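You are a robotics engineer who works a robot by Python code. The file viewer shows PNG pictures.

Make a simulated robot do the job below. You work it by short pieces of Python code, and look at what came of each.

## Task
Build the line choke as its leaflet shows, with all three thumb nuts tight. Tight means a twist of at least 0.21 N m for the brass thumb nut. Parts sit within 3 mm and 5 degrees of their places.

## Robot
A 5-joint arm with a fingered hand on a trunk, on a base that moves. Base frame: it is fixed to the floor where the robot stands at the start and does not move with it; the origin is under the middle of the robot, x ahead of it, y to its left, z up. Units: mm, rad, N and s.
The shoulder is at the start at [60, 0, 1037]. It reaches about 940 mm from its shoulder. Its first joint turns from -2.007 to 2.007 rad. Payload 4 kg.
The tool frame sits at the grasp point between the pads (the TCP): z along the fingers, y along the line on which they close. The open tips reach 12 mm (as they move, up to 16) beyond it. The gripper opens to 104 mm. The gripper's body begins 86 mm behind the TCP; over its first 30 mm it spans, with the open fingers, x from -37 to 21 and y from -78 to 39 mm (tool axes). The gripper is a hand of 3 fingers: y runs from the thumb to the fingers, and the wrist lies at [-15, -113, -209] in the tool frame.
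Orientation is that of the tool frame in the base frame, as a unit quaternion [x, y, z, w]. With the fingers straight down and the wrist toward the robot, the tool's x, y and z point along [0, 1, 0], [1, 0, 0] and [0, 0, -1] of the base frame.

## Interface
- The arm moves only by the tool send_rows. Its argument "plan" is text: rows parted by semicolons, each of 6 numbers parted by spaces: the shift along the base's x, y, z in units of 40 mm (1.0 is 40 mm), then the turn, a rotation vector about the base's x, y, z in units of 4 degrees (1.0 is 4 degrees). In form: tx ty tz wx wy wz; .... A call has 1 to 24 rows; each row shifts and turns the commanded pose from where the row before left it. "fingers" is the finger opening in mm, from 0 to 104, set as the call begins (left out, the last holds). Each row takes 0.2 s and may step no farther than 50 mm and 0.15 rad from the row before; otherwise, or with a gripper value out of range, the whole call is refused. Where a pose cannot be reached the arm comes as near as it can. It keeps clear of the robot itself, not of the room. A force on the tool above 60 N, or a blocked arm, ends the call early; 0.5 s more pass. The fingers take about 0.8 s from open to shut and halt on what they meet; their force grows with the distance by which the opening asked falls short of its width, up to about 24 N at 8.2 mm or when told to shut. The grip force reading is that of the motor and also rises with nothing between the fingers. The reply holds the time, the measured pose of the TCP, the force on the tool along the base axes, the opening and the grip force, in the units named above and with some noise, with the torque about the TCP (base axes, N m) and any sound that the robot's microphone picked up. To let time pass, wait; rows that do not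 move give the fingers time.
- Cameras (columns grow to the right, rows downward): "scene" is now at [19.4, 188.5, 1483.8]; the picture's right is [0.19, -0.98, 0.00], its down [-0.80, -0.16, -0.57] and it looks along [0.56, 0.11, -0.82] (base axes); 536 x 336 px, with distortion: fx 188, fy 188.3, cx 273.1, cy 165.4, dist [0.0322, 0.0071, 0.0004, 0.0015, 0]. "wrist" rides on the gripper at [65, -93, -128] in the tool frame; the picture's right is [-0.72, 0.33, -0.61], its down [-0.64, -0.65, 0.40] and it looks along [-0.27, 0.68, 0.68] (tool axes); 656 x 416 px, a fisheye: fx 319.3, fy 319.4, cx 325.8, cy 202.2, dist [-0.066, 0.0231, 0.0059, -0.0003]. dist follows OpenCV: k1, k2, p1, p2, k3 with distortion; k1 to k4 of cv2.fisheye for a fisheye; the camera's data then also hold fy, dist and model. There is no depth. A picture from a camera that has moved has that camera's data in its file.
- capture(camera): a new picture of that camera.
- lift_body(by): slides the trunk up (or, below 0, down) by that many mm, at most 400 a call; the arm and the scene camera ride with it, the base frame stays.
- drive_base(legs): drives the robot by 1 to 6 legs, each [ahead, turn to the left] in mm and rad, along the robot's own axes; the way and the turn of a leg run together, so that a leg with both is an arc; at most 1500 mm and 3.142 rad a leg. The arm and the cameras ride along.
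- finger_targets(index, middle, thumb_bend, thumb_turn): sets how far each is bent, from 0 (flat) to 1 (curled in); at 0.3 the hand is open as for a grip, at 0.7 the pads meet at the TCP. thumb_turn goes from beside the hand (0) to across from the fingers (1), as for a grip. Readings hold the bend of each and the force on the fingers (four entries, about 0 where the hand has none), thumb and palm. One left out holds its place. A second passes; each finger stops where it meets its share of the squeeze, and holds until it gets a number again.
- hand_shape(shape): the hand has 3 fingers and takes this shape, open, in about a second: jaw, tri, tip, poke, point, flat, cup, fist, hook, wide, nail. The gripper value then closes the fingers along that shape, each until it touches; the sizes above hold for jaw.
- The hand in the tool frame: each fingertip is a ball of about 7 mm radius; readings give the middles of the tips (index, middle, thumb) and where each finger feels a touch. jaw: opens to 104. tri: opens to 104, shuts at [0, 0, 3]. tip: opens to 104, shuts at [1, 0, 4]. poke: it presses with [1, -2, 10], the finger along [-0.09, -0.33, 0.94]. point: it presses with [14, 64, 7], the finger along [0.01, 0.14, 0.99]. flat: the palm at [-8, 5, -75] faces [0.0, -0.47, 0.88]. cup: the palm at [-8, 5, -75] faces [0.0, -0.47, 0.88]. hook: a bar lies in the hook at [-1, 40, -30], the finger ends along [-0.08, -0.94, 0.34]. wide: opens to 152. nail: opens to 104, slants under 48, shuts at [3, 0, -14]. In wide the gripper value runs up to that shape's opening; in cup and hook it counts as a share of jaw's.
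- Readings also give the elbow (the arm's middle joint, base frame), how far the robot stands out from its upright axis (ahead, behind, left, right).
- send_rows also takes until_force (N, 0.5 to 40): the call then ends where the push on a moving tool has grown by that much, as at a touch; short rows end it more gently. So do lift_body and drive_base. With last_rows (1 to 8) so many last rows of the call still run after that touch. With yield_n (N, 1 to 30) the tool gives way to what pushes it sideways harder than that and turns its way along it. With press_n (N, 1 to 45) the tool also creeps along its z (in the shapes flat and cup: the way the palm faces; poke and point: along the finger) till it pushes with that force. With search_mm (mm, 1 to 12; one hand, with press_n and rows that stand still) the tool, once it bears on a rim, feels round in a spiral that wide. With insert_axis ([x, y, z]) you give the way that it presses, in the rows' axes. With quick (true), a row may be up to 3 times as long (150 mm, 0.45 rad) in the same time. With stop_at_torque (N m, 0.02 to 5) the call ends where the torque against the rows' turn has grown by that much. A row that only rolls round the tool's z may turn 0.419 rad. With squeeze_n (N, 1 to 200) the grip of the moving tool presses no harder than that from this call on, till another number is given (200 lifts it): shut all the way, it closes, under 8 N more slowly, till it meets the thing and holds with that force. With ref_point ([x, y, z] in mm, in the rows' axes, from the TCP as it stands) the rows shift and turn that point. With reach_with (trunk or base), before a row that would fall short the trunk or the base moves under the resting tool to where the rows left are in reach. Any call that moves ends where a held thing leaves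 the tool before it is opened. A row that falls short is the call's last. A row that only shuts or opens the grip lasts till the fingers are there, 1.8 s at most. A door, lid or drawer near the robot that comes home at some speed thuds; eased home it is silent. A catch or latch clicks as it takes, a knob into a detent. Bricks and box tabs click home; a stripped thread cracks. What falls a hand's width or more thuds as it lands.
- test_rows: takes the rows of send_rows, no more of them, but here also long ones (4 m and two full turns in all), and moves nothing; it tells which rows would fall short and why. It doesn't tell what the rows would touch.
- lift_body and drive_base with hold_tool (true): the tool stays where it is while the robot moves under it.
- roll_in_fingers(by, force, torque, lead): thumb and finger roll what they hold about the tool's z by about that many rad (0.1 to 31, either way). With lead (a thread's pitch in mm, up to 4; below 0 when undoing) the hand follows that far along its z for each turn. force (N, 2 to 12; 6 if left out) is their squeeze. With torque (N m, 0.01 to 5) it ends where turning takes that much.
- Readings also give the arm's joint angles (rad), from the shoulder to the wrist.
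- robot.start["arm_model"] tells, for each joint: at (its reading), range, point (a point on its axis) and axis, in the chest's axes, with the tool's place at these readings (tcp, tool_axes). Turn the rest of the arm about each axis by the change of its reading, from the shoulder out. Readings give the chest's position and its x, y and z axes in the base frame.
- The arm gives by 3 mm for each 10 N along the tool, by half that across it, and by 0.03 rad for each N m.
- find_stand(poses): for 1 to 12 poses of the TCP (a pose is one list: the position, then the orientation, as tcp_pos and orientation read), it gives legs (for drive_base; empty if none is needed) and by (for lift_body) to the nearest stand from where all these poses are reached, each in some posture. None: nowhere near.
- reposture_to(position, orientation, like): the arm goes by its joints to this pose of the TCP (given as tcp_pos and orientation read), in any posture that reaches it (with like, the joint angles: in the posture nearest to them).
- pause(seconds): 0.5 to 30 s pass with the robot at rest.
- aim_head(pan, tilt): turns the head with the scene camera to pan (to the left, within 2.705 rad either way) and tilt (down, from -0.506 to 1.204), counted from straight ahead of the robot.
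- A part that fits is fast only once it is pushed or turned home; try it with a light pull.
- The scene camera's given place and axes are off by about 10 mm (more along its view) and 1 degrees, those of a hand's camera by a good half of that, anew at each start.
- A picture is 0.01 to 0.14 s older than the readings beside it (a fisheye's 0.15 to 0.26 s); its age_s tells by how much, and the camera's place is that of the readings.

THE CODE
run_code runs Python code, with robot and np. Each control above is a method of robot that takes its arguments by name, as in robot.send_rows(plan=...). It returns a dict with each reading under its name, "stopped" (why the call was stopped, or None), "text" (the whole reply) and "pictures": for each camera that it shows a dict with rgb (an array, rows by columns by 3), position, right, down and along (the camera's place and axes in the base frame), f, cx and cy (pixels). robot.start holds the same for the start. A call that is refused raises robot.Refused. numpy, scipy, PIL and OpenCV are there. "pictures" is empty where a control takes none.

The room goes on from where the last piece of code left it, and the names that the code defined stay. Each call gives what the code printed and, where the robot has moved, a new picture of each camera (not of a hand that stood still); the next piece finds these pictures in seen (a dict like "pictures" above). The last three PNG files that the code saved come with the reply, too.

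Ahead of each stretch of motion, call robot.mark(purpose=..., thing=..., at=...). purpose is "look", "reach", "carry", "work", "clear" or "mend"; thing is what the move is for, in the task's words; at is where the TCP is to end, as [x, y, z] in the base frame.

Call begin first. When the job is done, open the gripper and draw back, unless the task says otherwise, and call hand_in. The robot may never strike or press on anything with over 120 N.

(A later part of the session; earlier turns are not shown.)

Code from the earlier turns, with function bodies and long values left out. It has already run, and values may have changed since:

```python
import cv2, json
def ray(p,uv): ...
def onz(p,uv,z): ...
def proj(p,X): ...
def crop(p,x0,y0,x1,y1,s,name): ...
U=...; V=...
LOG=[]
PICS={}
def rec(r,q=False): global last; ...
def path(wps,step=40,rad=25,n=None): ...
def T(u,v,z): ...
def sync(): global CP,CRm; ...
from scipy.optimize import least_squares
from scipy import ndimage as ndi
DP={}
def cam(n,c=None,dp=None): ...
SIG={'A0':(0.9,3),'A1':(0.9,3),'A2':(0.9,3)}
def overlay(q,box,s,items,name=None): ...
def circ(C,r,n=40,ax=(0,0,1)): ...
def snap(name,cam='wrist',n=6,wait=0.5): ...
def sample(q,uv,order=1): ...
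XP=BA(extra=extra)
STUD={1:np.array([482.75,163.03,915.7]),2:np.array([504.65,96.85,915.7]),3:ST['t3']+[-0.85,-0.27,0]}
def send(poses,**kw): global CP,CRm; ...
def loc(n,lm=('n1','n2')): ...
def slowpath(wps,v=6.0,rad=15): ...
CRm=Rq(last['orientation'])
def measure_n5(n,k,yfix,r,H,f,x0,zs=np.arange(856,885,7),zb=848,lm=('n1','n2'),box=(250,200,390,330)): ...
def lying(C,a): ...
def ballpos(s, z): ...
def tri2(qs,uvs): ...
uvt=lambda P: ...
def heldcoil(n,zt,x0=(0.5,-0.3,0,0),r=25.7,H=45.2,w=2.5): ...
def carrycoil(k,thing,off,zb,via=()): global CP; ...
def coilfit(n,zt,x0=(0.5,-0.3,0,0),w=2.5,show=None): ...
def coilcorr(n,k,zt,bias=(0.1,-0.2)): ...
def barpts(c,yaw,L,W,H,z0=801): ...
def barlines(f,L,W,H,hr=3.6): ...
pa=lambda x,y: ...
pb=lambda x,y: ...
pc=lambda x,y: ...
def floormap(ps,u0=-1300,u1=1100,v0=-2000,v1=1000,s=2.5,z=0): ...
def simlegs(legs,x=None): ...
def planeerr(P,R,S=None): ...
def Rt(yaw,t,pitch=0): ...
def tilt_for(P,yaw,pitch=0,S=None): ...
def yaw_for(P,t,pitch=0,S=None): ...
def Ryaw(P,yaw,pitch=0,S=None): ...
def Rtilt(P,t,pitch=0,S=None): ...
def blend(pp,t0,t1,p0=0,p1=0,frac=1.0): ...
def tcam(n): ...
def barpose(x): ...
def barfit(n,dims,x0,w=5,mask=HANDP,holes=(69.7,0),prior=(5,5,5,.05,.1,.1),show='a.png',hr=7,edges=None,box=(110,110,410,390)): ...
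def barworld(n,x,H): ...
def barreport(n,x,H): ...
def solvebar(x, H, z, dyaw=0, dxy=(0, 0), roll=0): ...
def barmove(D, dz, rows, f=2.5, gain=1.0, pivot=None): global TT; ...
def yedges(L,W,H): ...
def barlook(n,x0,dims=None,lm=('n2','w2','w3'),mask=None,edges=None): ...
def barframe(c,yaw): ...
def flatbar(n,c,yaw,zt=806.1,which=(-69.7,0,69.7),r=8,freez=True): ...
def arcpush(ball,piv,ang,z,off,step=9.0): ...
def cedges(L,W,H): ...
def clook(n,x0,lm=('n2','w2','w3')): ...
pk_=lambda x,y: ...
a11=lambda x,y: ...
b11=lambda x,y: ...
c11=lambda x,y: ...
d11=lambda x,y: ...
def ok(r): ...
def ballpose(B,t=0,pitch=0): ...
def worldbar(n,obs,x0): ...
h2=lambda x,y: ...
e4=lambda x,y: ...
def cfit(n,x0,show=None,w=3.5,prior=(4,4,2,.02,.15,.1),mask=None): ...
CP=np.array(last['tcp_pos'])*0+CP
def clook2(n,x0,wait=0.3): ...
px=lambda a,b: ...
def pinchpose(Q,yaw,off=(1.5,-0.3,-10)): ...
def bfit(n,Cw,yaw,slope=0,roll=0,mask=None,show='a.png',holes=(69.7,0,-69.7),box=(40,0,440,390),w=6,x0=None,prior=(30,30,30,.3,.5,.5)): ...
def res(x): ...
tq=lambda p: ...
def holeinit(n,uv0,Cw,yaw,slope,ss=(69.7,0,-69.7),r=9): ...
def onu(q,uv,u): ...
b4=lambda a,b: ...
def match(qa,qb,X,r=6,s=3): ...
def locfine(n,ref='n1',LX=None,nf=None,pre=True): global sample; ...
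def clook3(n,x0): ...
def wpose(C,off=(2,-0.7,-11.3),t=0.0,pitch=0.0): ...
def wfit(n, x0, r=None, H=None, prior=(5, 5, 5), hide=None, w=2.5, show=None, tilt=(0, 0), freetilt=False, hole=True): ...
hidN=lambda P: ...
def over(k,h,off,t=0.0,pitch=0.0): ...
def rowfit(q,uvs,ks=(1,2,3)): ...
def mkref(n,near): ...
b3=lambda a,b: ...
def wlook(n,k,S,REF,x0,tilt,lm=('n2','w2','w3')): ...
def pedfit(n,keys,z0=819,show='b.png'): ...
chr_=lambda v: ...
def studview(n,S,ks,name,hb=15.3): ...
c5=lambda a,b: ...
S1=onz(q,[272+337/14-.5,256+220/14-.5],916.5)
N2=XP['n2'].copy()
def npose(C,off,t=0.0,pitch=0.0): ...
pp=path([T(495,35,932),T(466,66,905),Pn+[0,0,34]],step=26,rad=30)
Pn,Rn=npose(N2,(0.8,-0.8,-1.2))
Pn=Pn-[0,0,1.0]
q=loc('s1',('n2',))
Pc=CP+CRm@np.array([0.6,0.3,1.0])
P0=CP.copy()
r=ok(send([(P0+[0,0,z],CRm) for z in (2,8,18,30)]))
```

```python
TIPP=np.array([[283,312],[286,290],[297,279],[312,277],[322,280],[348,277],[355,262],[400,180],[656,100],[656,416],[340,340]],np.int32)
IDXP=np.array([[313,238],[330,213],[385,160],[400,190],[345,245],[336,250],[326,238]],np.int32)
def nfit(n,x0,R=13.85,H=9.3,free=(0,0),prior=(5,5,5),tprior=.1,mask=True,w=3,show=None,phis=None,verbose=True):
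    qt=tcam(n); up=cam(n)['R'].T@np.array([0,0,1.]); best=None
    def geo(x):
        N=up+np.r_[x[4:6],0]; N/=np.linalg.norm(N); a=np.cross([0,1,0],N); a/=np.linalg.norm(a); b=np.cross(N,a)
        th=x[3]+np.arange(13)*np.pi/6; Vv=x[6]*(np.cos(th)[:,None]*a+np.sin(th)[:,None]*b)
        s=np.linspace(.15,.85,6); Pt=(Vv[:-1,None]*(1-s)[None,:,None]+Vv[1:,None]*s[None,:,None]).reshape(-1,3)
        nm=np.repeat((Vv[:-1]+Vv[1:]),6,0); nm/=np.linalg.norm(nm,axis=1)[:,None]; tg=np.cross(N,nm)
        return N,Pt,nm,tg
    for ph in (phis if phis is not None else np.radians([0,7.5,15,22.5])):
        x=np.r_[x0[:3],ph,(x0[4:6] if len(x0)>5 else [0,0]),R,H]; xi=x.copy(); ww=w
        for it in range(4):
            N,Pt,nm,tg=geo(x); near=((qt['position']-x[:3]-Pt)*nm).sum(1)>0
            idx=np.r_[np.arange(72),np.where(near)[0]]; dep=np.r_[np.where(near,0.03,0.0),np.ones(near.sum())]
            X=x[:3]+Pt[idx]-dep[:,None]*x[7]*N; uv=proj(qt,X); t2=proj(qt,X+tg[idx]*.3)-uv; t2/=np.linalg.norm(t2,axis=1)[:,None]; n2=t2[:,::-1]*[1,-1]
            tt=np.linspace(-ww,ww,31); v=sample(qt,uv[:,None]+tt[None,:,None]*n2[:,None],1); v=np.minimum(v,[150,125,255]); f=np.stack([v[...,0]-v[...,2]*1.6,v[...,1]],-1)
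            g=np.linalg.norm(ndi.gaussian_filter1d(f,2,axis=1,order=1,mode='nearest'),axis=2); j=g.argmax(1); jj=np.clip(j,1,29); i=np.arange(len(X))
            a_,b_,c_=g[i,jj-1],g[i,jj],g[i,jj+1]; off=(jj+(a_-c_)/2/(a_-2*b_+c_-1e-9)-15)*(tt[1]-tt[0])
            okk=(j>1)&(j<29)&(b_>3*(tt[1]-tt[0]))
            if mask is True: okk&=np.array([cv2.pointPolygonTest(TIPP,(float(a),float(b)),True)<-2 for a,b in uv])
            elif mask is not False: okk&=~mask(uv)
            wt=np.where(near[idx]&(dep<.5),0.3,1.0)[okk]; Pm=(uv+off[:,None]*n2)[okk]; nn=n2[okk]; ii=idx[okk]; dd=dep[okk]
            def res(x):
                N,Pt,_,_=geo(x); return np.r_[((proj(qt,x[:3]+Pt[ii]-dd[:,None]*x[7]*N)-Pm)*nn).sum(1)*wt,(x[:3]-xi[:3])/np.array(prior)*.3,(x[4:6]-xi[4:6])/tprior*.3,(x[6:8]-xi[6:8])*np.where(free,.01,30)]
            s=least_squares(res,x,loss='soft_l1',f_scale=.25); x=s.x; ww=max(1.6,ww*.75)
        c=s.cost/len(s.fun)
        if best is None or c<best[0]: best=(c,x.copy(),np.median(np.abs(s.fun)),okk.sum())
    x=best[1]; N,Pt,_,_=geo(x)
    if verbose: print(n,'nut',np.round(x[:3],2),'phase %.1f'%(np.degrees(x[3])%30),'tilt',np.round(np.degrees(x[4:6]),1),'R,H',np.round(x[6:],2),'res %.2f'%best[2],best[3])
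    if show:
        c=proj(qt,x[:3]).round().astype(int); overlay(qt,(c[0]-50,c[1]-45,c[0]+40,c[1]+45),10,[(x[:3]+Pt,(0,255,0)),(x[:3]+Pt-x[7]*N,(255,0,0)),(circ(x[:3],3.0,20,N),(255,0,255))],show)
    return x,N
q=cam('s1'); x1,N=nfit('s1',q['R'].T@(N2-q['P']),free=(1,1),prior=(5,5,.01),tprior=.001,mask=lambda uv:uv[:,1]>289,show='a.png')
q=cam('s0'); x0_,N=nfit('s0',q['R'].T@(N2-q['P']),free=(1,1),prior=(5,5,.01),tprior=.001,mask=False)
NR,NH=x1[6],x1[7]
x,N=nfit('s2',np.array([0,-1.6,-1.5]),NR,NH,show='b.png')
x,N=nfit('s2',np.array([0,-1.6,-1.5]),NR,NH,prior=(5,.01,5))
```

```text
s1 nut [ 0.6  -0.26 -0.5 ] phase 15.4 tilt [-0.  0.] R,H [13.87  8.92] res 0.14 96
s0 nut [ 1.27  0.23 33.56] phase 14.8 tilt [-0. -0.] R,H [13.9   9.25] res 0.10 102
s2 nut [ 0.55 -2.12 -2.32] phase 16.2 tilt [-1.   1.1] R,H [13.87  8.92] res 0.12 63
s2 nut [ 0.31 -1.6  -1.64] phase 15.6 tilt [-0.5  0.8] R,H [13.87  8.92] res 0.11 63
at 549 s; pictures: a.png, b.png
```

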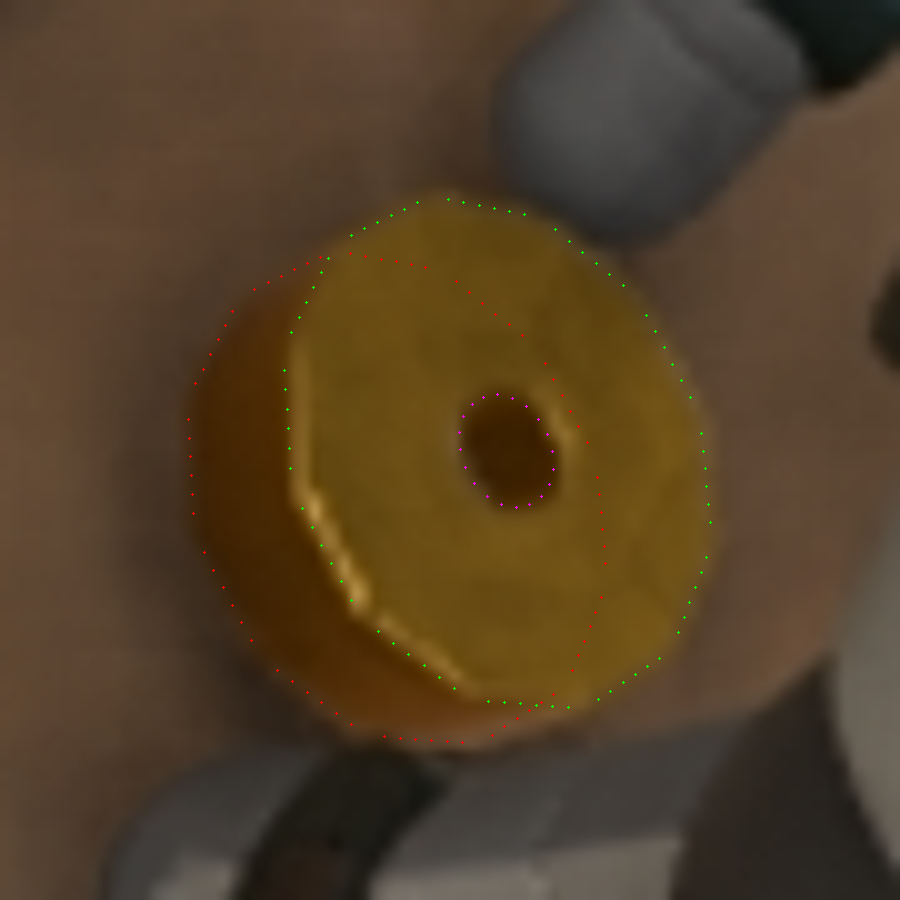

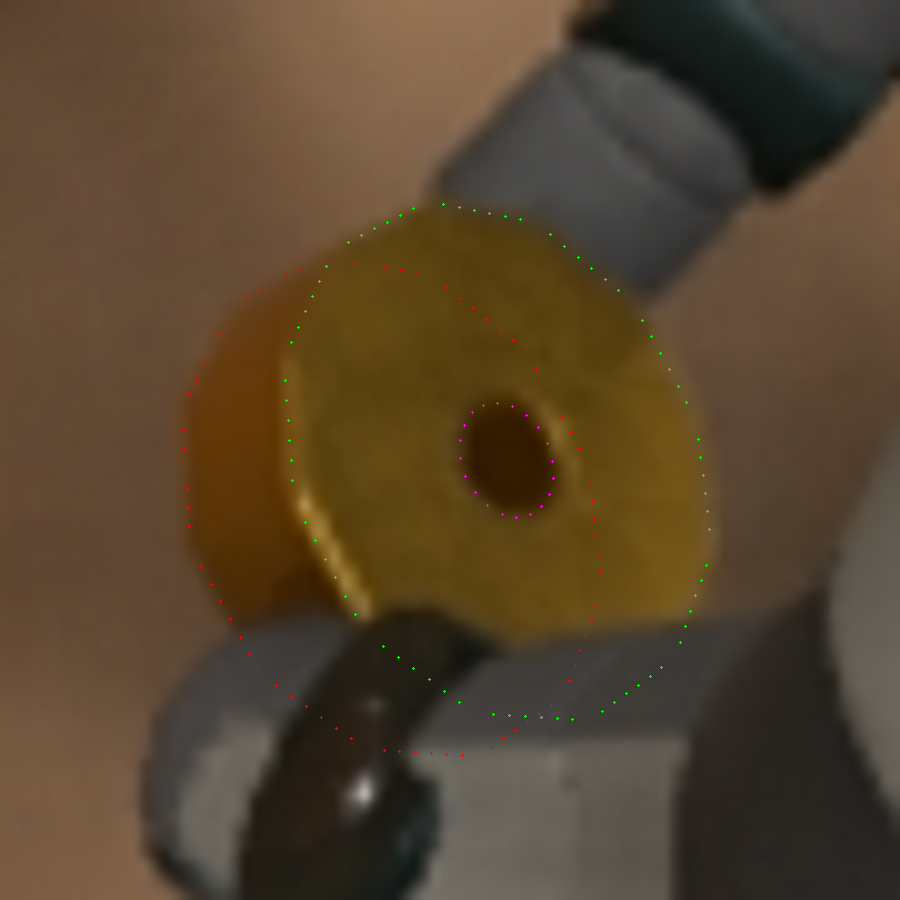

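```python
NT=15.2
xn=np.array([0.4,-1.85,-1.95]); NB=xn+[0,0,NT]
XP.pop('n2',None)
def overS(S,h,off,t=0.0,pitch=0.0):
    P=S.copy()
    for _ in range(3): R=Rtilt(P,t,pitch); P=S+[0,0,h]-R@off
    return P,R
Pa,Ra=overS(S1,3.5,NB); Pa=Pa-uvt(np.zeros(3))-(U*0.3+V*0.9+np.array([0,0,2.0])); print(uvt(Pa))
pp=slowpath([T(470,62,915),T(495,25,946),Pa+[0,0,12],Pa],v=18,rad=20); print(len(pp),[uvt(p).tolist() for p in pp])
ps=[(p,Rtilt(p,0)) for p in pp]; r=ok(send(ps+[ps[-1]]*2)); print(r.get('touch'),r['fingertips'])
q=cam('r3'); near=[onz(q,[264,235],902),onz(q,[237,262],902),onz(q,[162,325],807),onz(q,[235,237],807),onz(q,[292,241],815.4),onz(q,[424,385],912),onz(q,[148,206],810),onz(q,[66,288],810),onz(q,[107,195],819),onz(q,[62,235],819),onz(q,[243,326],874)]
REF3=mkref('r3',near)
def nlook(n,S,REF,x0,y=None,lm=()):
    SIG[n]=(1.5,4.0); q=loc(n,lm); locfine(n,**REF); q=cam(n)
    x,N=nfit(n,np.array(x0[:3]),NR,NH,prior=(5,.3,5),show='b.png')
    Nb=q['P']+q['R']@(x[:3]-N*NT); print('to go',uvt(S-Nb),'P-CP',uvt(q['P']-CP))
    overlay(q,(240,200,380,330),7,[(circ(S,2.05,20),(255,0,0)),(circ(S-[0,0,11.5],10.73,40),(255,0,0)),(circ(q['P']+q['R']@x[:3],13.6,50,q['R']@N),(0,255,0))],'a.png')
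    return x,S-Nb
x,d=nlook('s3',S1,REF3,xn)
```

```text
[511.4  -2.2 931.2]
12 [[463.2, 65.2, 846.9], [464.3, 64.6, 858.1], [465.9, 63.9, 874.6], [467.6, 63.1, 891.0], [470.1, 60.9, 907.2], [475.5, 53.7, 921.0], [482.9, 42.9, 931.0], [490.7, 31.2, 939.8], [499.2, 17.9, 944.5], [507.7, 3.9, 943.2], [511.4, -2.2, 935.9], [511.4, -2.2, 931.2]]
t 552.5 stop None tcp [483.7, 163.1, 933.1] z [ 0.002  0.003 -1.   ] F [-0.2, -0.6, -0.8] T [0.01, -0.04, 0.01] w 21.7 gf 9.2 [7.8, 0.0, 0.0, 0.0, 7.8, 0.1]
    ['mean force: [-0.06, 0.04, -0.7]', 'touch: [[0.0, 13.2, 3.5], -, [-0.4, -14.6, 3.8]]', "joints allow a turn about the tool's z of: [0.0, 0.0]"]
[[0.0, 13.2, 3.5], None, [-0.4, -14.6, 3.8]] [[0.2, 16.9, 3.3], [-9.7, -3.2, -58.4], [-0.1, -20.4, 2.2]]
s3 75 dp [-0.145 -0.058 -0.462 -0.004  0.281 -0.576] rms 0.09562381677876326
s3 good 10 75 shift [-0.1  0.2  0.2] rms near 0.36 far 0.19
s3 nut [ 0.54 -1.9  -1.92] phase 15.4 tilt [-1.2  0.5] R,H [13.87  8.92] res 0.16 63
to go [ 1.1 -0.1 -3. ] P-CP [-0.6  0.6  1.6]
at 553 s; pictures: scene, wrist, b.png, a.png
```

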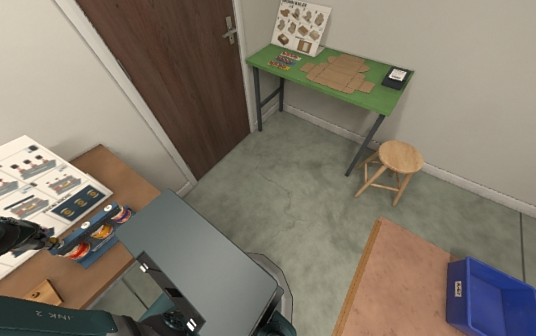

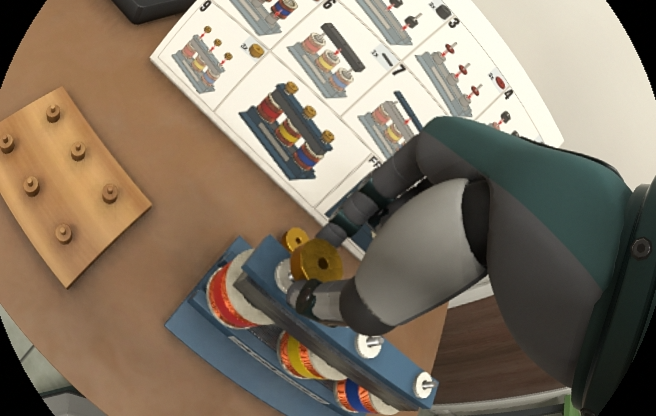

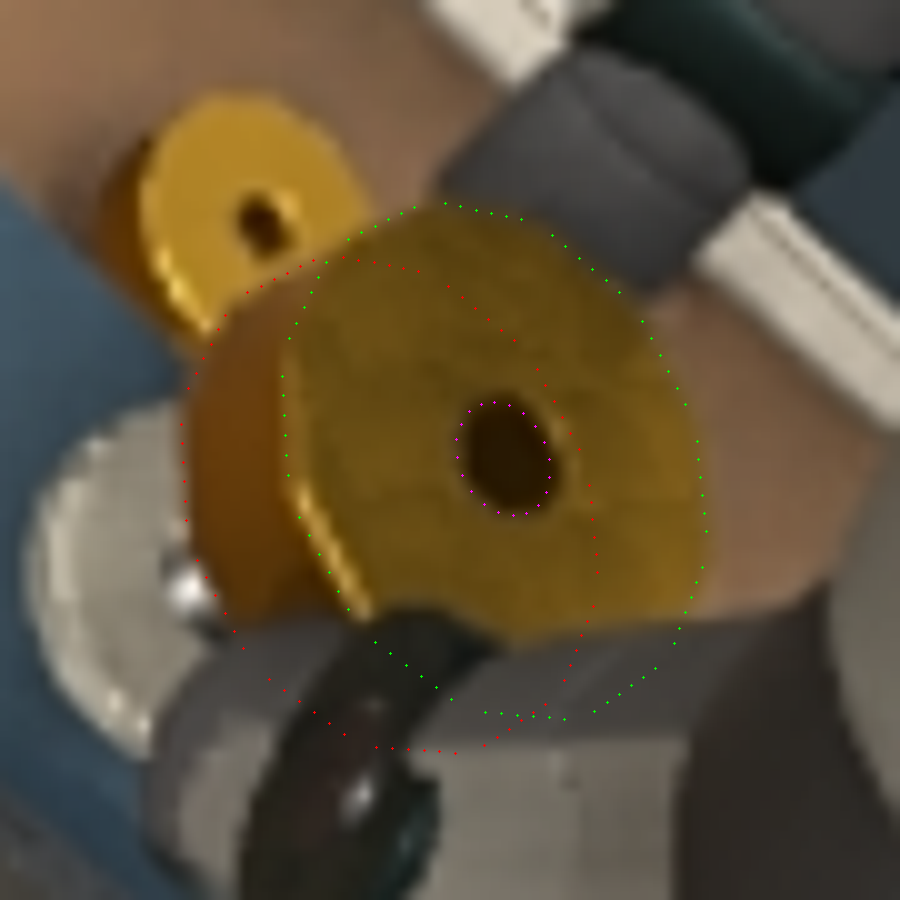

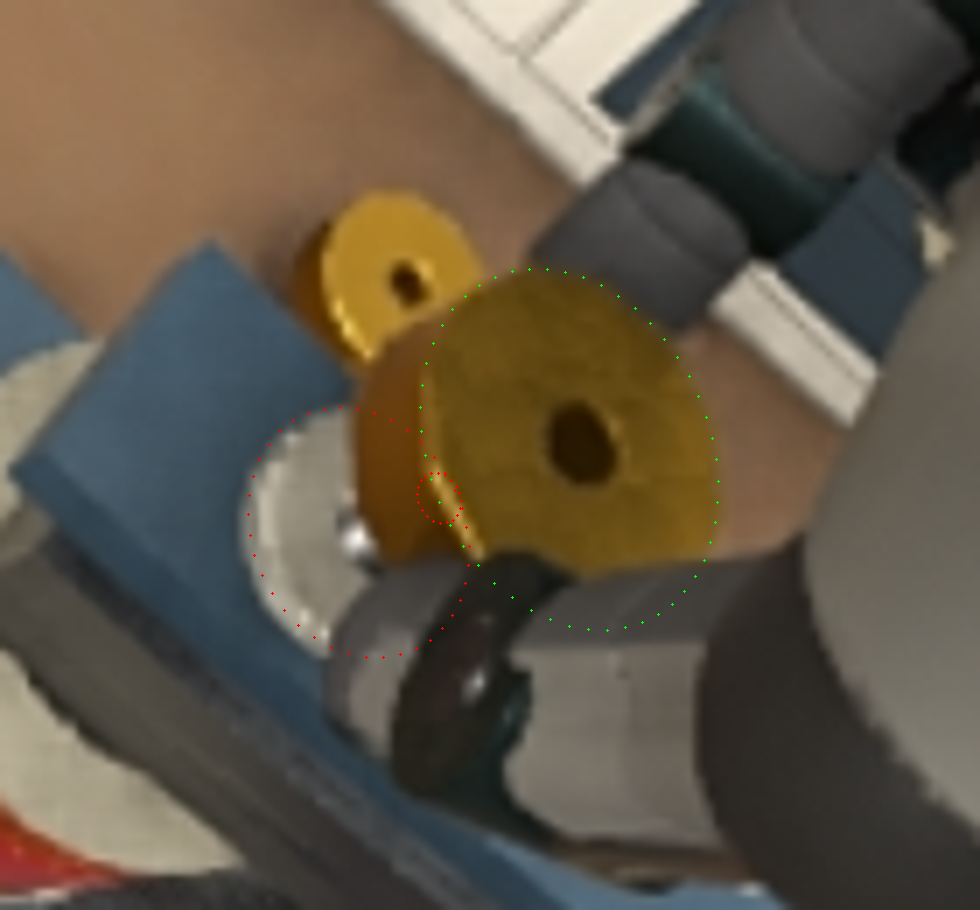

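```python
P0=CP+U*0.95-V*0.1
r=ok(send([(P0+[0,0,-z],CRm) for z in (0.5,1.3,1.3)]))
x,d=nlook('s4',S1,REF3,xn)
```

```text
t 553.2 stop None tcp [485.2, 164.0, 931.1] z [ 0.002  0.003 -1.   ] F [-0.3, -0.1, 0.3] T [0.04, -0.01, -0.03] w 21.7 gf 8.7 [7.8, 0.1, 0.1, 0.1, 7.8, 0.1]
    ['touch: [[0.7, 13.1, 4.2], -, [-0.5, -13.7, 3.0]]', "joints allow a turn about the tool's z of: [0.0, 0.0]"]
s4 75 dp [-0.011 -0.782  0.274 -0.474 -0.1   -0.39 ] rms 0.07962115935338314
s4 good 10 75 shift [-0.1  0.1  0.6] rms near 0.49 far 0.10
s4 nut [ 0.46 -1.88 -2.  ] phase 15.8 tilt [-1.4  0.7] R,H [13.87  8.92] res 0.16 62
to go [ 0.3 -0.2 -2.5] P-CP [-0.7  0.7  2.3]
at 553 s; pictures: scene, wrist, b.png, a.png
```

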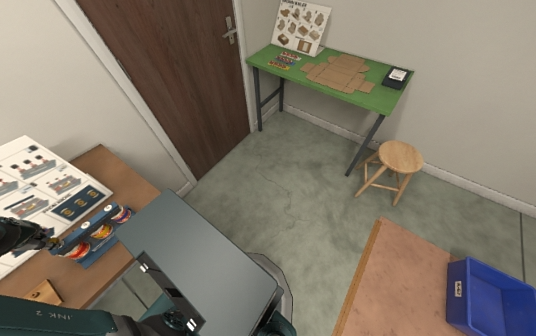

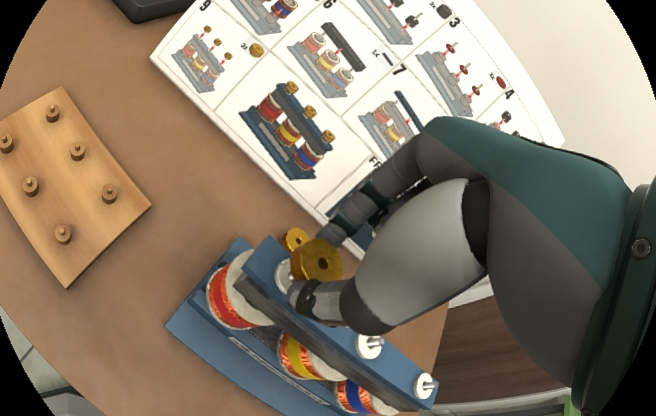

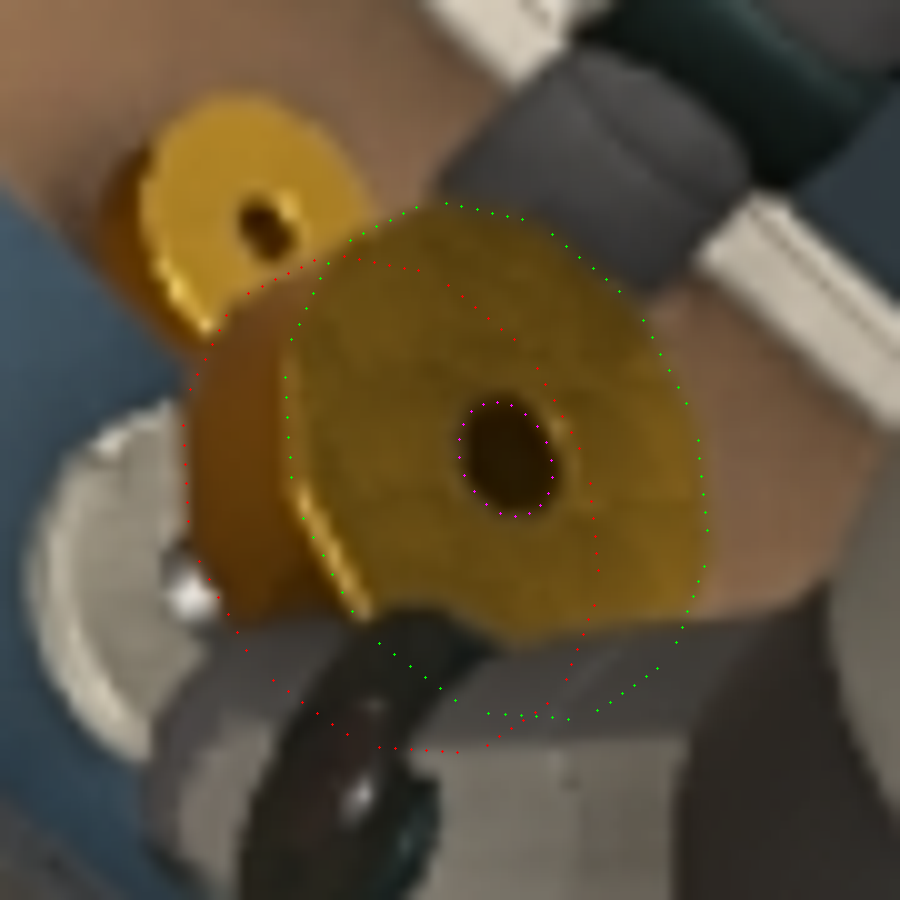

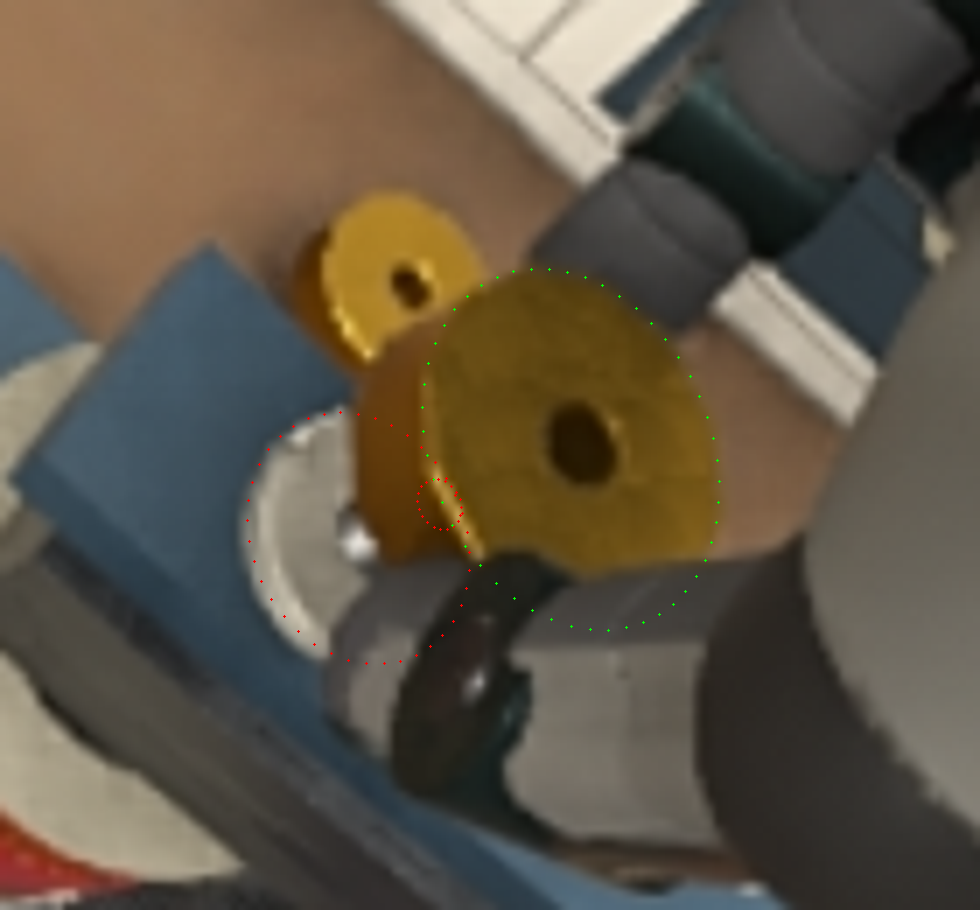

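```python
P0=CP+U*0.15-V*0.15
r=send([(P0+[0,0,-z],CRm) for z in (1,2,3,4,5,6,7,8,9)],until_force=2.5); print(r.get('touch'),r['fingertips'])
x,d=nlook('s5',S1,REF3,xn)
```

```text
t 555.7 stop stopped in row 9: the force on the tool changed by as much as was asked; the commanded pose now lies on the row's line, as far along as the tool got tcp [485.9, 162.4, 924.6] z [ 0.002  0.003 -1.   ] F [-0.4, 0.2, 0.1] T [0.03, -0.03, -0.04] w 19.8 gf 3.3 [3.3, 0.1, 0.1, 0.0, 3.7, 0.1]
    ['touch: [[0.0, 12.1, 4.6], -, [-0.1, -15.2, 3.3]]', "joints allow a turn about the tool's z of: [0.0, 0.0]", "stopped in row 9: the force on the tool changed by as much as was asked; the commanded pose now lies on the row's line, as far along as the tool got"]
[[0.0, 12.1, 4.6], None, [-0.1, -15.2, 3.3]] [[0.2, 16.9, 3.3], [-9.1, -3.4, -55.3], [-0.1, -20.4, 2.2]]
s5 74 dp [-0.4    0.016 -0.156 -0.369 -0.225  0.076] rms 0.10140289291342448
s5 good 10 75 shift [-0.2  0.2  0.4] rms near 0.94 far 0.30
s5 nut [ 1.42 -2.56 -1.55] phase 13.0 tilt [1.  1.7] R,H [13.87  8.92] res 0.17 65
to go [ 1.3 -0.2  4.8] P-CP [-0.9  0.7  0.8]
at 556 s; pictures: scene, wrist, b.png, a.png
```

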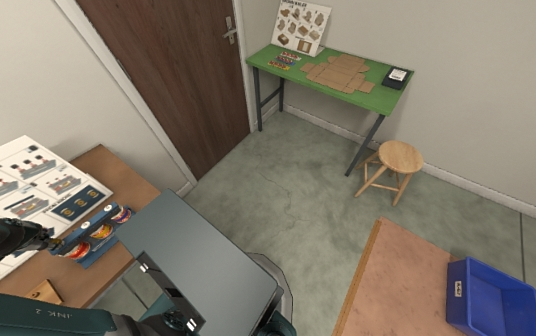

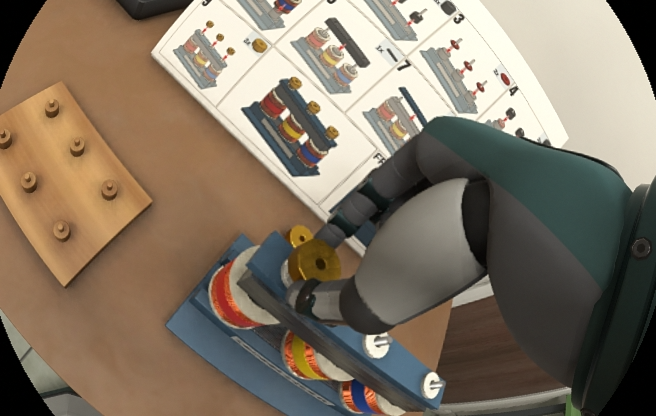

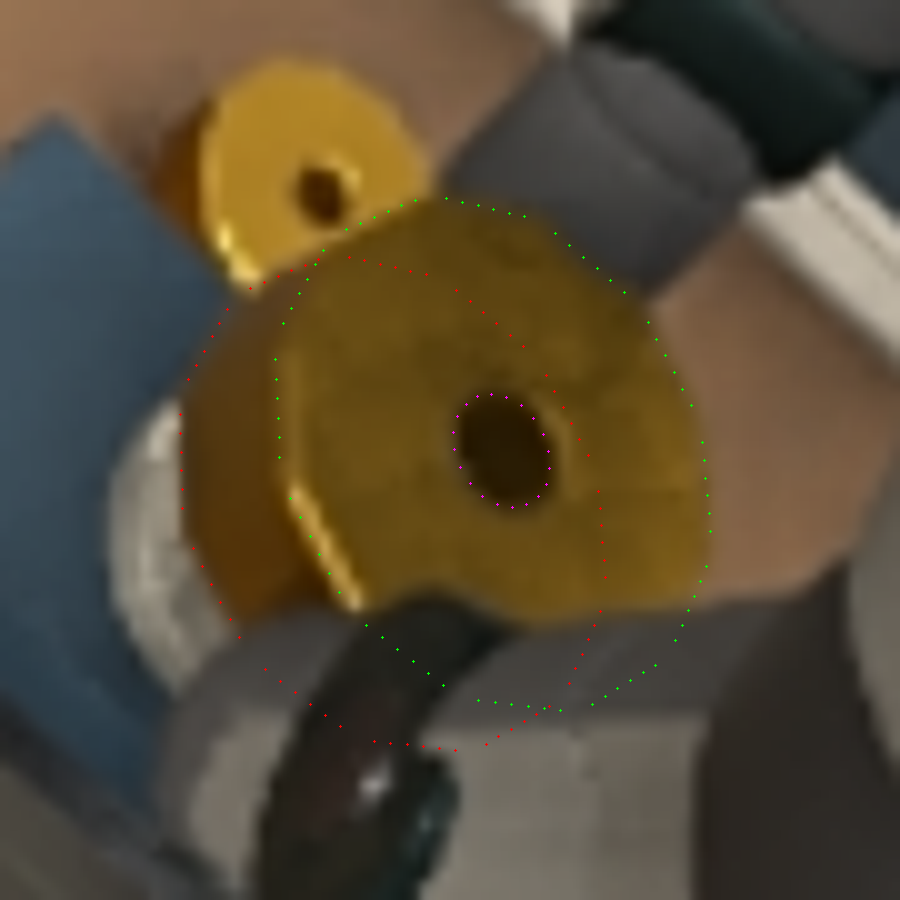

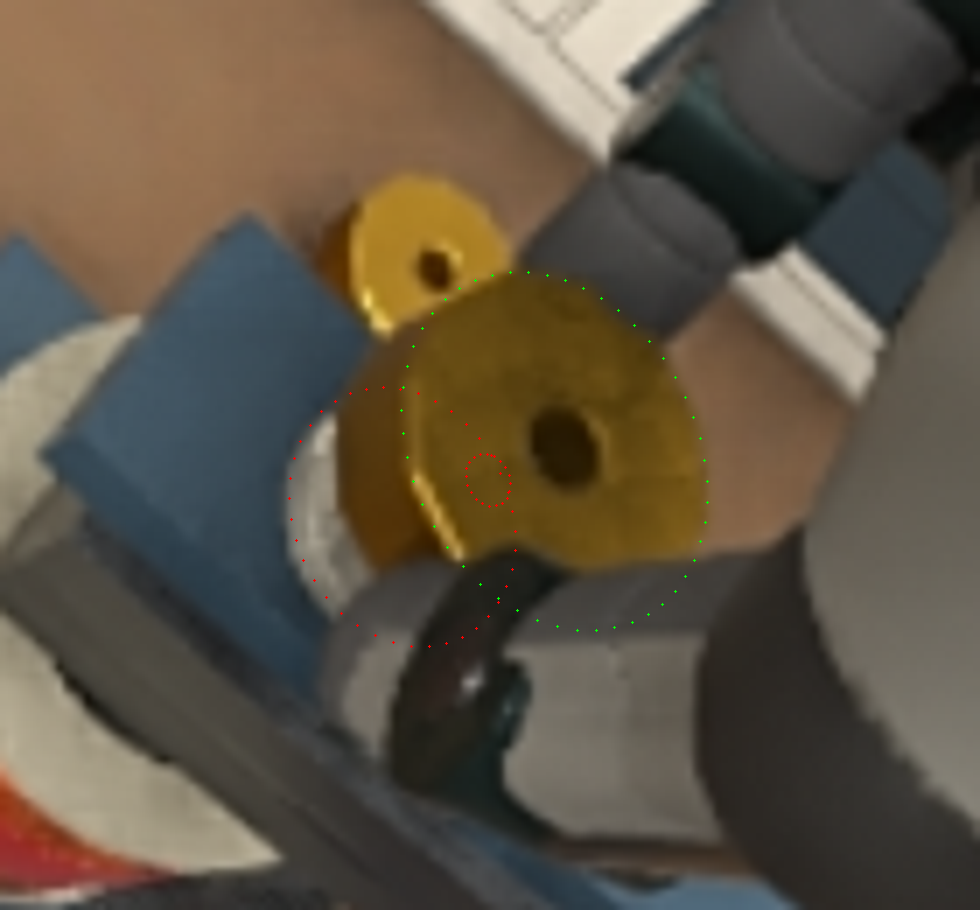

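```python
robot.mark(purpose='work',thing='brass thumb nut',at=(CP+[0,0,-6]).round().tolist())
r=ok(send([(CP+[0,0,-1.0],CRm)])); print(r.get('touch'))
def roll(**kw):
    r=robot.roll_in_fingers(**kw); rec(r); sync(); print(r.get('touch'),r['fingertips']); return r
r=roll(by=6.28,lead=1.0,force=6)
def nstate(n,S,REF,zg=-1.5,show='b.png'):
    SIG[n]=(1.5,4.0); q=loc(n,()); locfine(n,**REF); q=cam(n)
    c=q['R'].T@(np.r_[S[:2],q['P'][2]-zg]-q['P'])
    x,N=nfit(n,c,NR,NH,prior=(.3,.3,5),tprior=.002,show=show,mask=lambda uv:uv[:,1]>283,w=4)
    C=q['P']+q['R']@x[:3]; print('nut top',uvt(C),'off',uvt(C-S)[:2],'P',uvt(q['P']))
    return x,C
x,C=nstate('s6',S1,REF3)
```

```text
t 556.1 stop None tcp [486.4, 162.0, 924.5] z [ 0.003  0.001 -1.   ] F [-1.7, 0.4, 2.4] T [0.03, -0.01, -0.04] w 20.4 gf 2.6 [3.0, 0.0, 0.1, 0.0, 3.9, 0.1]
    ['touch: [[0.3, 11.6, 4.4], -, [0.5, -15.0, 3.1]]', "joints allow a turn about the tool's z of: [0.0, 0.0]"]
[[0.3, 11.6, 4.4], None, [0.5, -15.0, 3.1]]
t 576.6 stop None tcp [486.0, 163.3, 921.0] z [ 0.003  0.001 -1.   ] F [0.3, 0.0, -0.2] T [-0.04, 0.0, 0.01] w 26.9 gf 0.1 [0.0, 0.0, 0.0, 0.0, 0.1, 0.0]
    ['fingers rolled: 6.266', 'strokes: 10']
None [[6.5, 20.0, 3.8], [-8.9, -3.6, -47.1], [-7.2, -23.6, 3.5]]
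s6 75 dp [ 0.12   0.051  0.403  0.997 -0.223 -0.279] rms 0.11617014796416154
s6 good 10 75 shift [-0.2  0.3  0.6] rms near 0.65 far 0.13
s6 nut [ 1.64 -3.11 -3.09] phase 28.5 tilt [0. 0.] R,H [13.87  8.92] res 0.17 77
nut top [508.8  -0.7 925.5] off [-1.   0.4] P [512.   -2.  922.5]
at 577 s; pictures: scene, wrist, b.png
```

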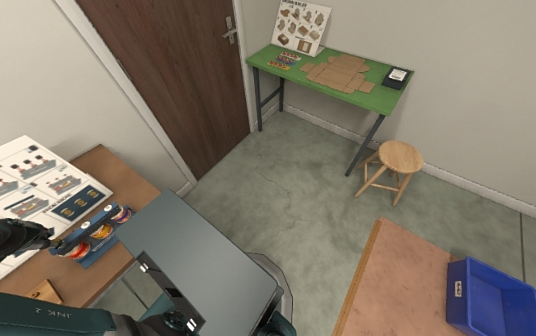

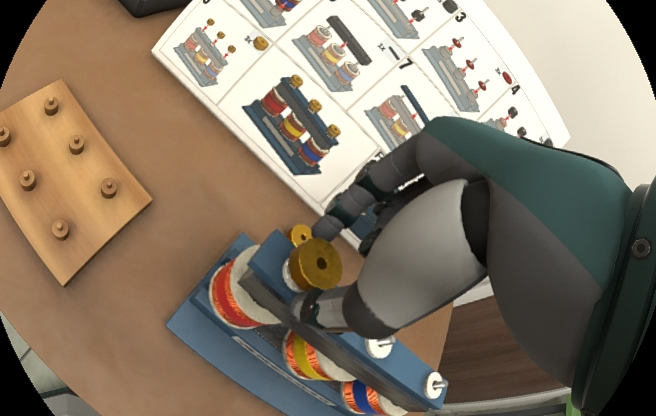

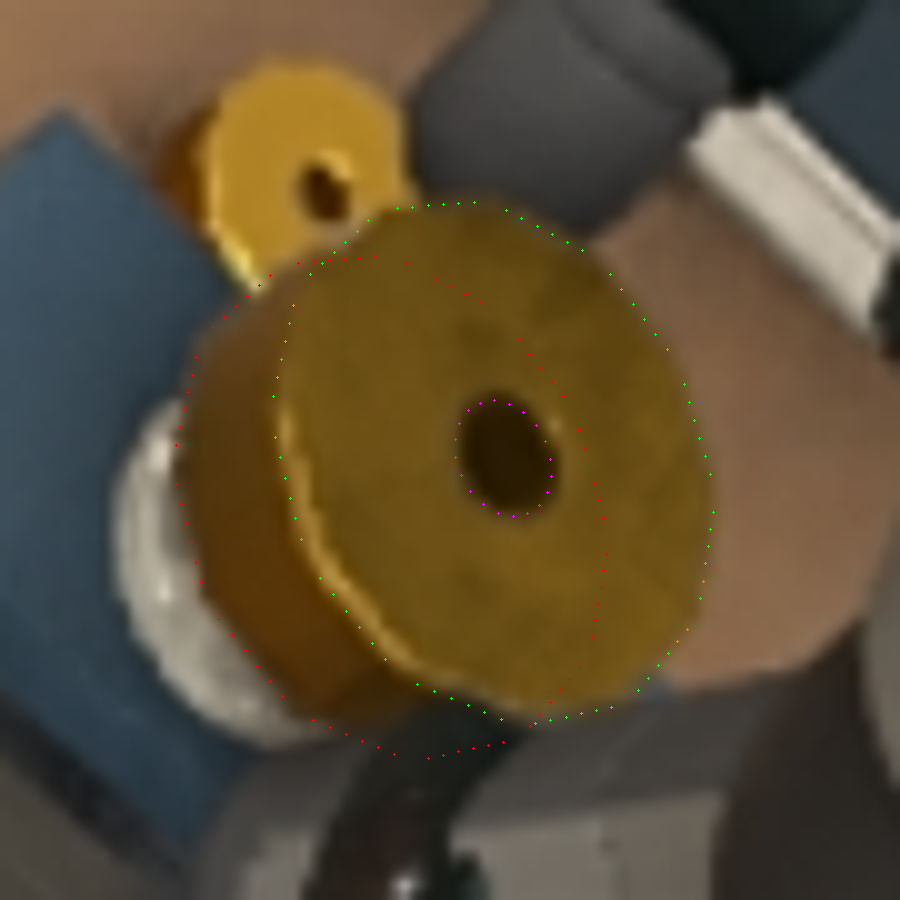

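```python
def nheight(n,A,mask=lambda uv:uv[:,1]>279,show=None,zg=-2):
    q=cam(n); c=q['R'].T@(np.r_[A[:2],q['P'][2]-zg]-q['P'])
    x,N=nfit(n,c,NR,NH,prior=(3,3,3),tprior=.002,show=show,mask=mask,w=4,verbose=False)
    uv=proj(tcam(n),x[:3]); d=ray(q,uv); o=q['position']
    s=((A[:2]-o[:2])@d[:2])/(d[:2]@d[:2]); C=o+d*s; C2=q['P']+q['R']@x[:3]
    R3=q['R']@np.cross([0,1,0],N); ph=(np.degrees(np.arctan2(R3[1],R3[0])+x[3]))%30
    print(n,'on axis z %.2f'%C[2],'side %.2f'%np.cross(np.r_[d[:2]/np.linalg.norm(d[:2]),0],np.r_[(C-A)[:2],0])[2],'free fit',uvt(C2),'phase %.1f'%ph,'tool',np.round(q['R'].T@(C-q['P']),1))
    return C
A1=S1+U*(-0.6)+V*0.2
for n in ('s5','s6'): nheight(n,A1)
```

```text
s5 on axis z 926.33 side -0.08 free fit [508.6  -0.7 927.1] phase 8.9 tool [ 1.  -2.3 -1. ]
s6 on axis z 924.99 side -0.01 free fit [508.8  -0.7 925.6] phase 23.5 tool [ 1.4 -2.7 -2.5]
at 577 s; pictures: none, as the robot has not moved
```

```python
snap('s7',wait=0)
x,C=nstate('s7',S1,REF3); C=nheight('s7',A1)
from PIL import Image
Image.fromarray(np.clip(PICS['s7']['rgb'],0,255).astype(np.uint8)).resize((1312,832),Image.LANCZOS).save('c.png')
print(A1,S1)
for r in LOG[-3:]: print(r['text'] if isinstance(r,dict) and 'text' in r else r)
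```

```text
s7 75 dp [ 0.119  0.056  0.41   0.968 -0.237 -0.278] rms 0.1108123127372627
s7 good 10 75 shift [-0.2  0.3  0.6] rms near 0.65 far 0.13
s7 nut [ 1.62 -3.04 -3.01] phase 28.6 tilt [ 0. -0.] R,H [13.87  8.92] res 0.18 77
nut top [508.8  -0.7 925.5] off [-1.   0.4] P [512.   -2.  922.5]
s7 on axis z 925.01 side -0.04 free fit [508.7  -0.7 925.7] phase 23.1 tool [ 1.4 -2.7 -2.6]
[482.398 163.039 916.5  ] [483.03  163.043 916.5  ]
time_s: 555.7
tcp_pos: [485.9, 162.4, 924.6]
orientation: [0.538, 0.843, 0.002, 0.0]
ft_force: [-0.4, 0.2, 0.1]
ft_torque: [0.03, -0.03, -0.04]
width: 19.8
gripper_force: 3.3
shape: tip
bend: [0.62, 0.98, 0.61, 1.0]
finger forces: [3.3, 0.1, 0.1, 0.0, 3.7, 0.1]
fingertips: [[0.2, 16.9, 3.3], [-9.1, -3.4, -55.3], [-0.1, -20.4, 2.2]]
touch: [[0.0, 12.1, 4.6], -, [-0.1, -15.2, 3.3]]
joint angles: [1.431, 0.326, 0.0, 2.178, 0.0, -0.009, 0.002]
elbow: [168.2, -2.3, 1398.0]
joints allow a turn about the tool's z of: [0.0, 0.0]
trunk travel left (down, up): [-600.0, 390.0]
robot x, y, heading: [53.6, -118.9, 1.865]
stands out: [286.0, 286.0, 326.0, 537.0]
chest position: [55.6, -119.5, 1085.9]
chest axes: [[-0.2924, 0.9563, -0.0001], [-0.9563, -0.2924, 0.0], [0.0, 0.0001, 1.0]]
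head pan, tilt: [-2.499, 0.951]
stopped in row 9: the force on the tool changed by as much as was asked; the commanded pose now lies on the row's line, as far along as the tool got
time_s: 556.1
tcp_pos: [486.4, 162.0, 924.5]
orientation: [0.538, 0.843, 0.001, 0.001]
ft_force: [-1.7, 0.4, 2.4]
ft_torque: [0.03, -0.01, -0.04]
width: 20.4
gripper_force: 2.6
shape: tip
bend: [0.62, 0.98, 0.61, 1.0]
finger forces: [3.0, 0.0, 0.1, 0.0, 3.9, 0.1]
fingertips: [[0.1, 16.3, 4.2], [-9.5, -2.9, -53.6], [-0.1, -20.4, 2.2]]
touch: [[0.3, 11.6, 4.4], -, [0.5, -15.0, 3.1]]
joint angles: [1.433, 0.33, 0.0, 2.176, 0.0, -0.012, 0.002]
elbow: [171.8, -2.0, 1396.1]
joints allow a turn about the tool's z of: [0.0, 0.0]
trunk travel left (down, up): [-600.0, 390.0]
robot x, y, heading: [53.6, -118.9, 1.865]
stands out: [286.0, 286.0, 326.0, 537.0]
chest position: [55.3, -119.5, 1086.0]
chest axes: [[-0.2925, 0.9563, -0.0001], [-0.9563, -0.2925, -0.0003], [-0.0003, 0.0, 1.0]]
head pan, tilt: [-2.499, 0.951]
time_s: 576.6
tcp_pos: [486.0, 163.3, 921.0]
orientation: [0.538, 0.843, 0.001, 0.001]
ft_force: [0.3, 0.0, -0.2]
ft_torque: [-0.04, 0.0, 0.01]
width: 26.9
gripper_force: 0.1
shape: tip
bend: [0.6, 0.93, 0.63, 1.0]
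finger forces: [0.0, 0.0, 0.0, 0.0, 0.1, 0.0]
fingertips: [[6.5, 20.0, 3.8], [-8.9, -3.6, -47.1], [-7.2, -23.6, 3.5]]
joint angles: [1.433, 0.333, 0.0, 2.176, 0.0, -0.016, 0.002]
elbow: [170.5, 1.5, 1396.2]
trunk travel left (down, up): [-600.0, 390.0]
robot x, y, heading: [53.6, -118.9, 1.865]
stands out: [286.0, 286.0, 326.0, 538.0]
chest position: [55.7, -119.6, 1085.9]
chest axes: [[-0.2925, 0.9563, 0.0], [-0.9563, -0.2925, 0.0], [0.0001, 0.0, 1.0]]
head pan, tilt: [-2.499, 0.951]
fingers rolled: 6.266
strokes: 10
at 577 s; pictures: b.png, c.png
```

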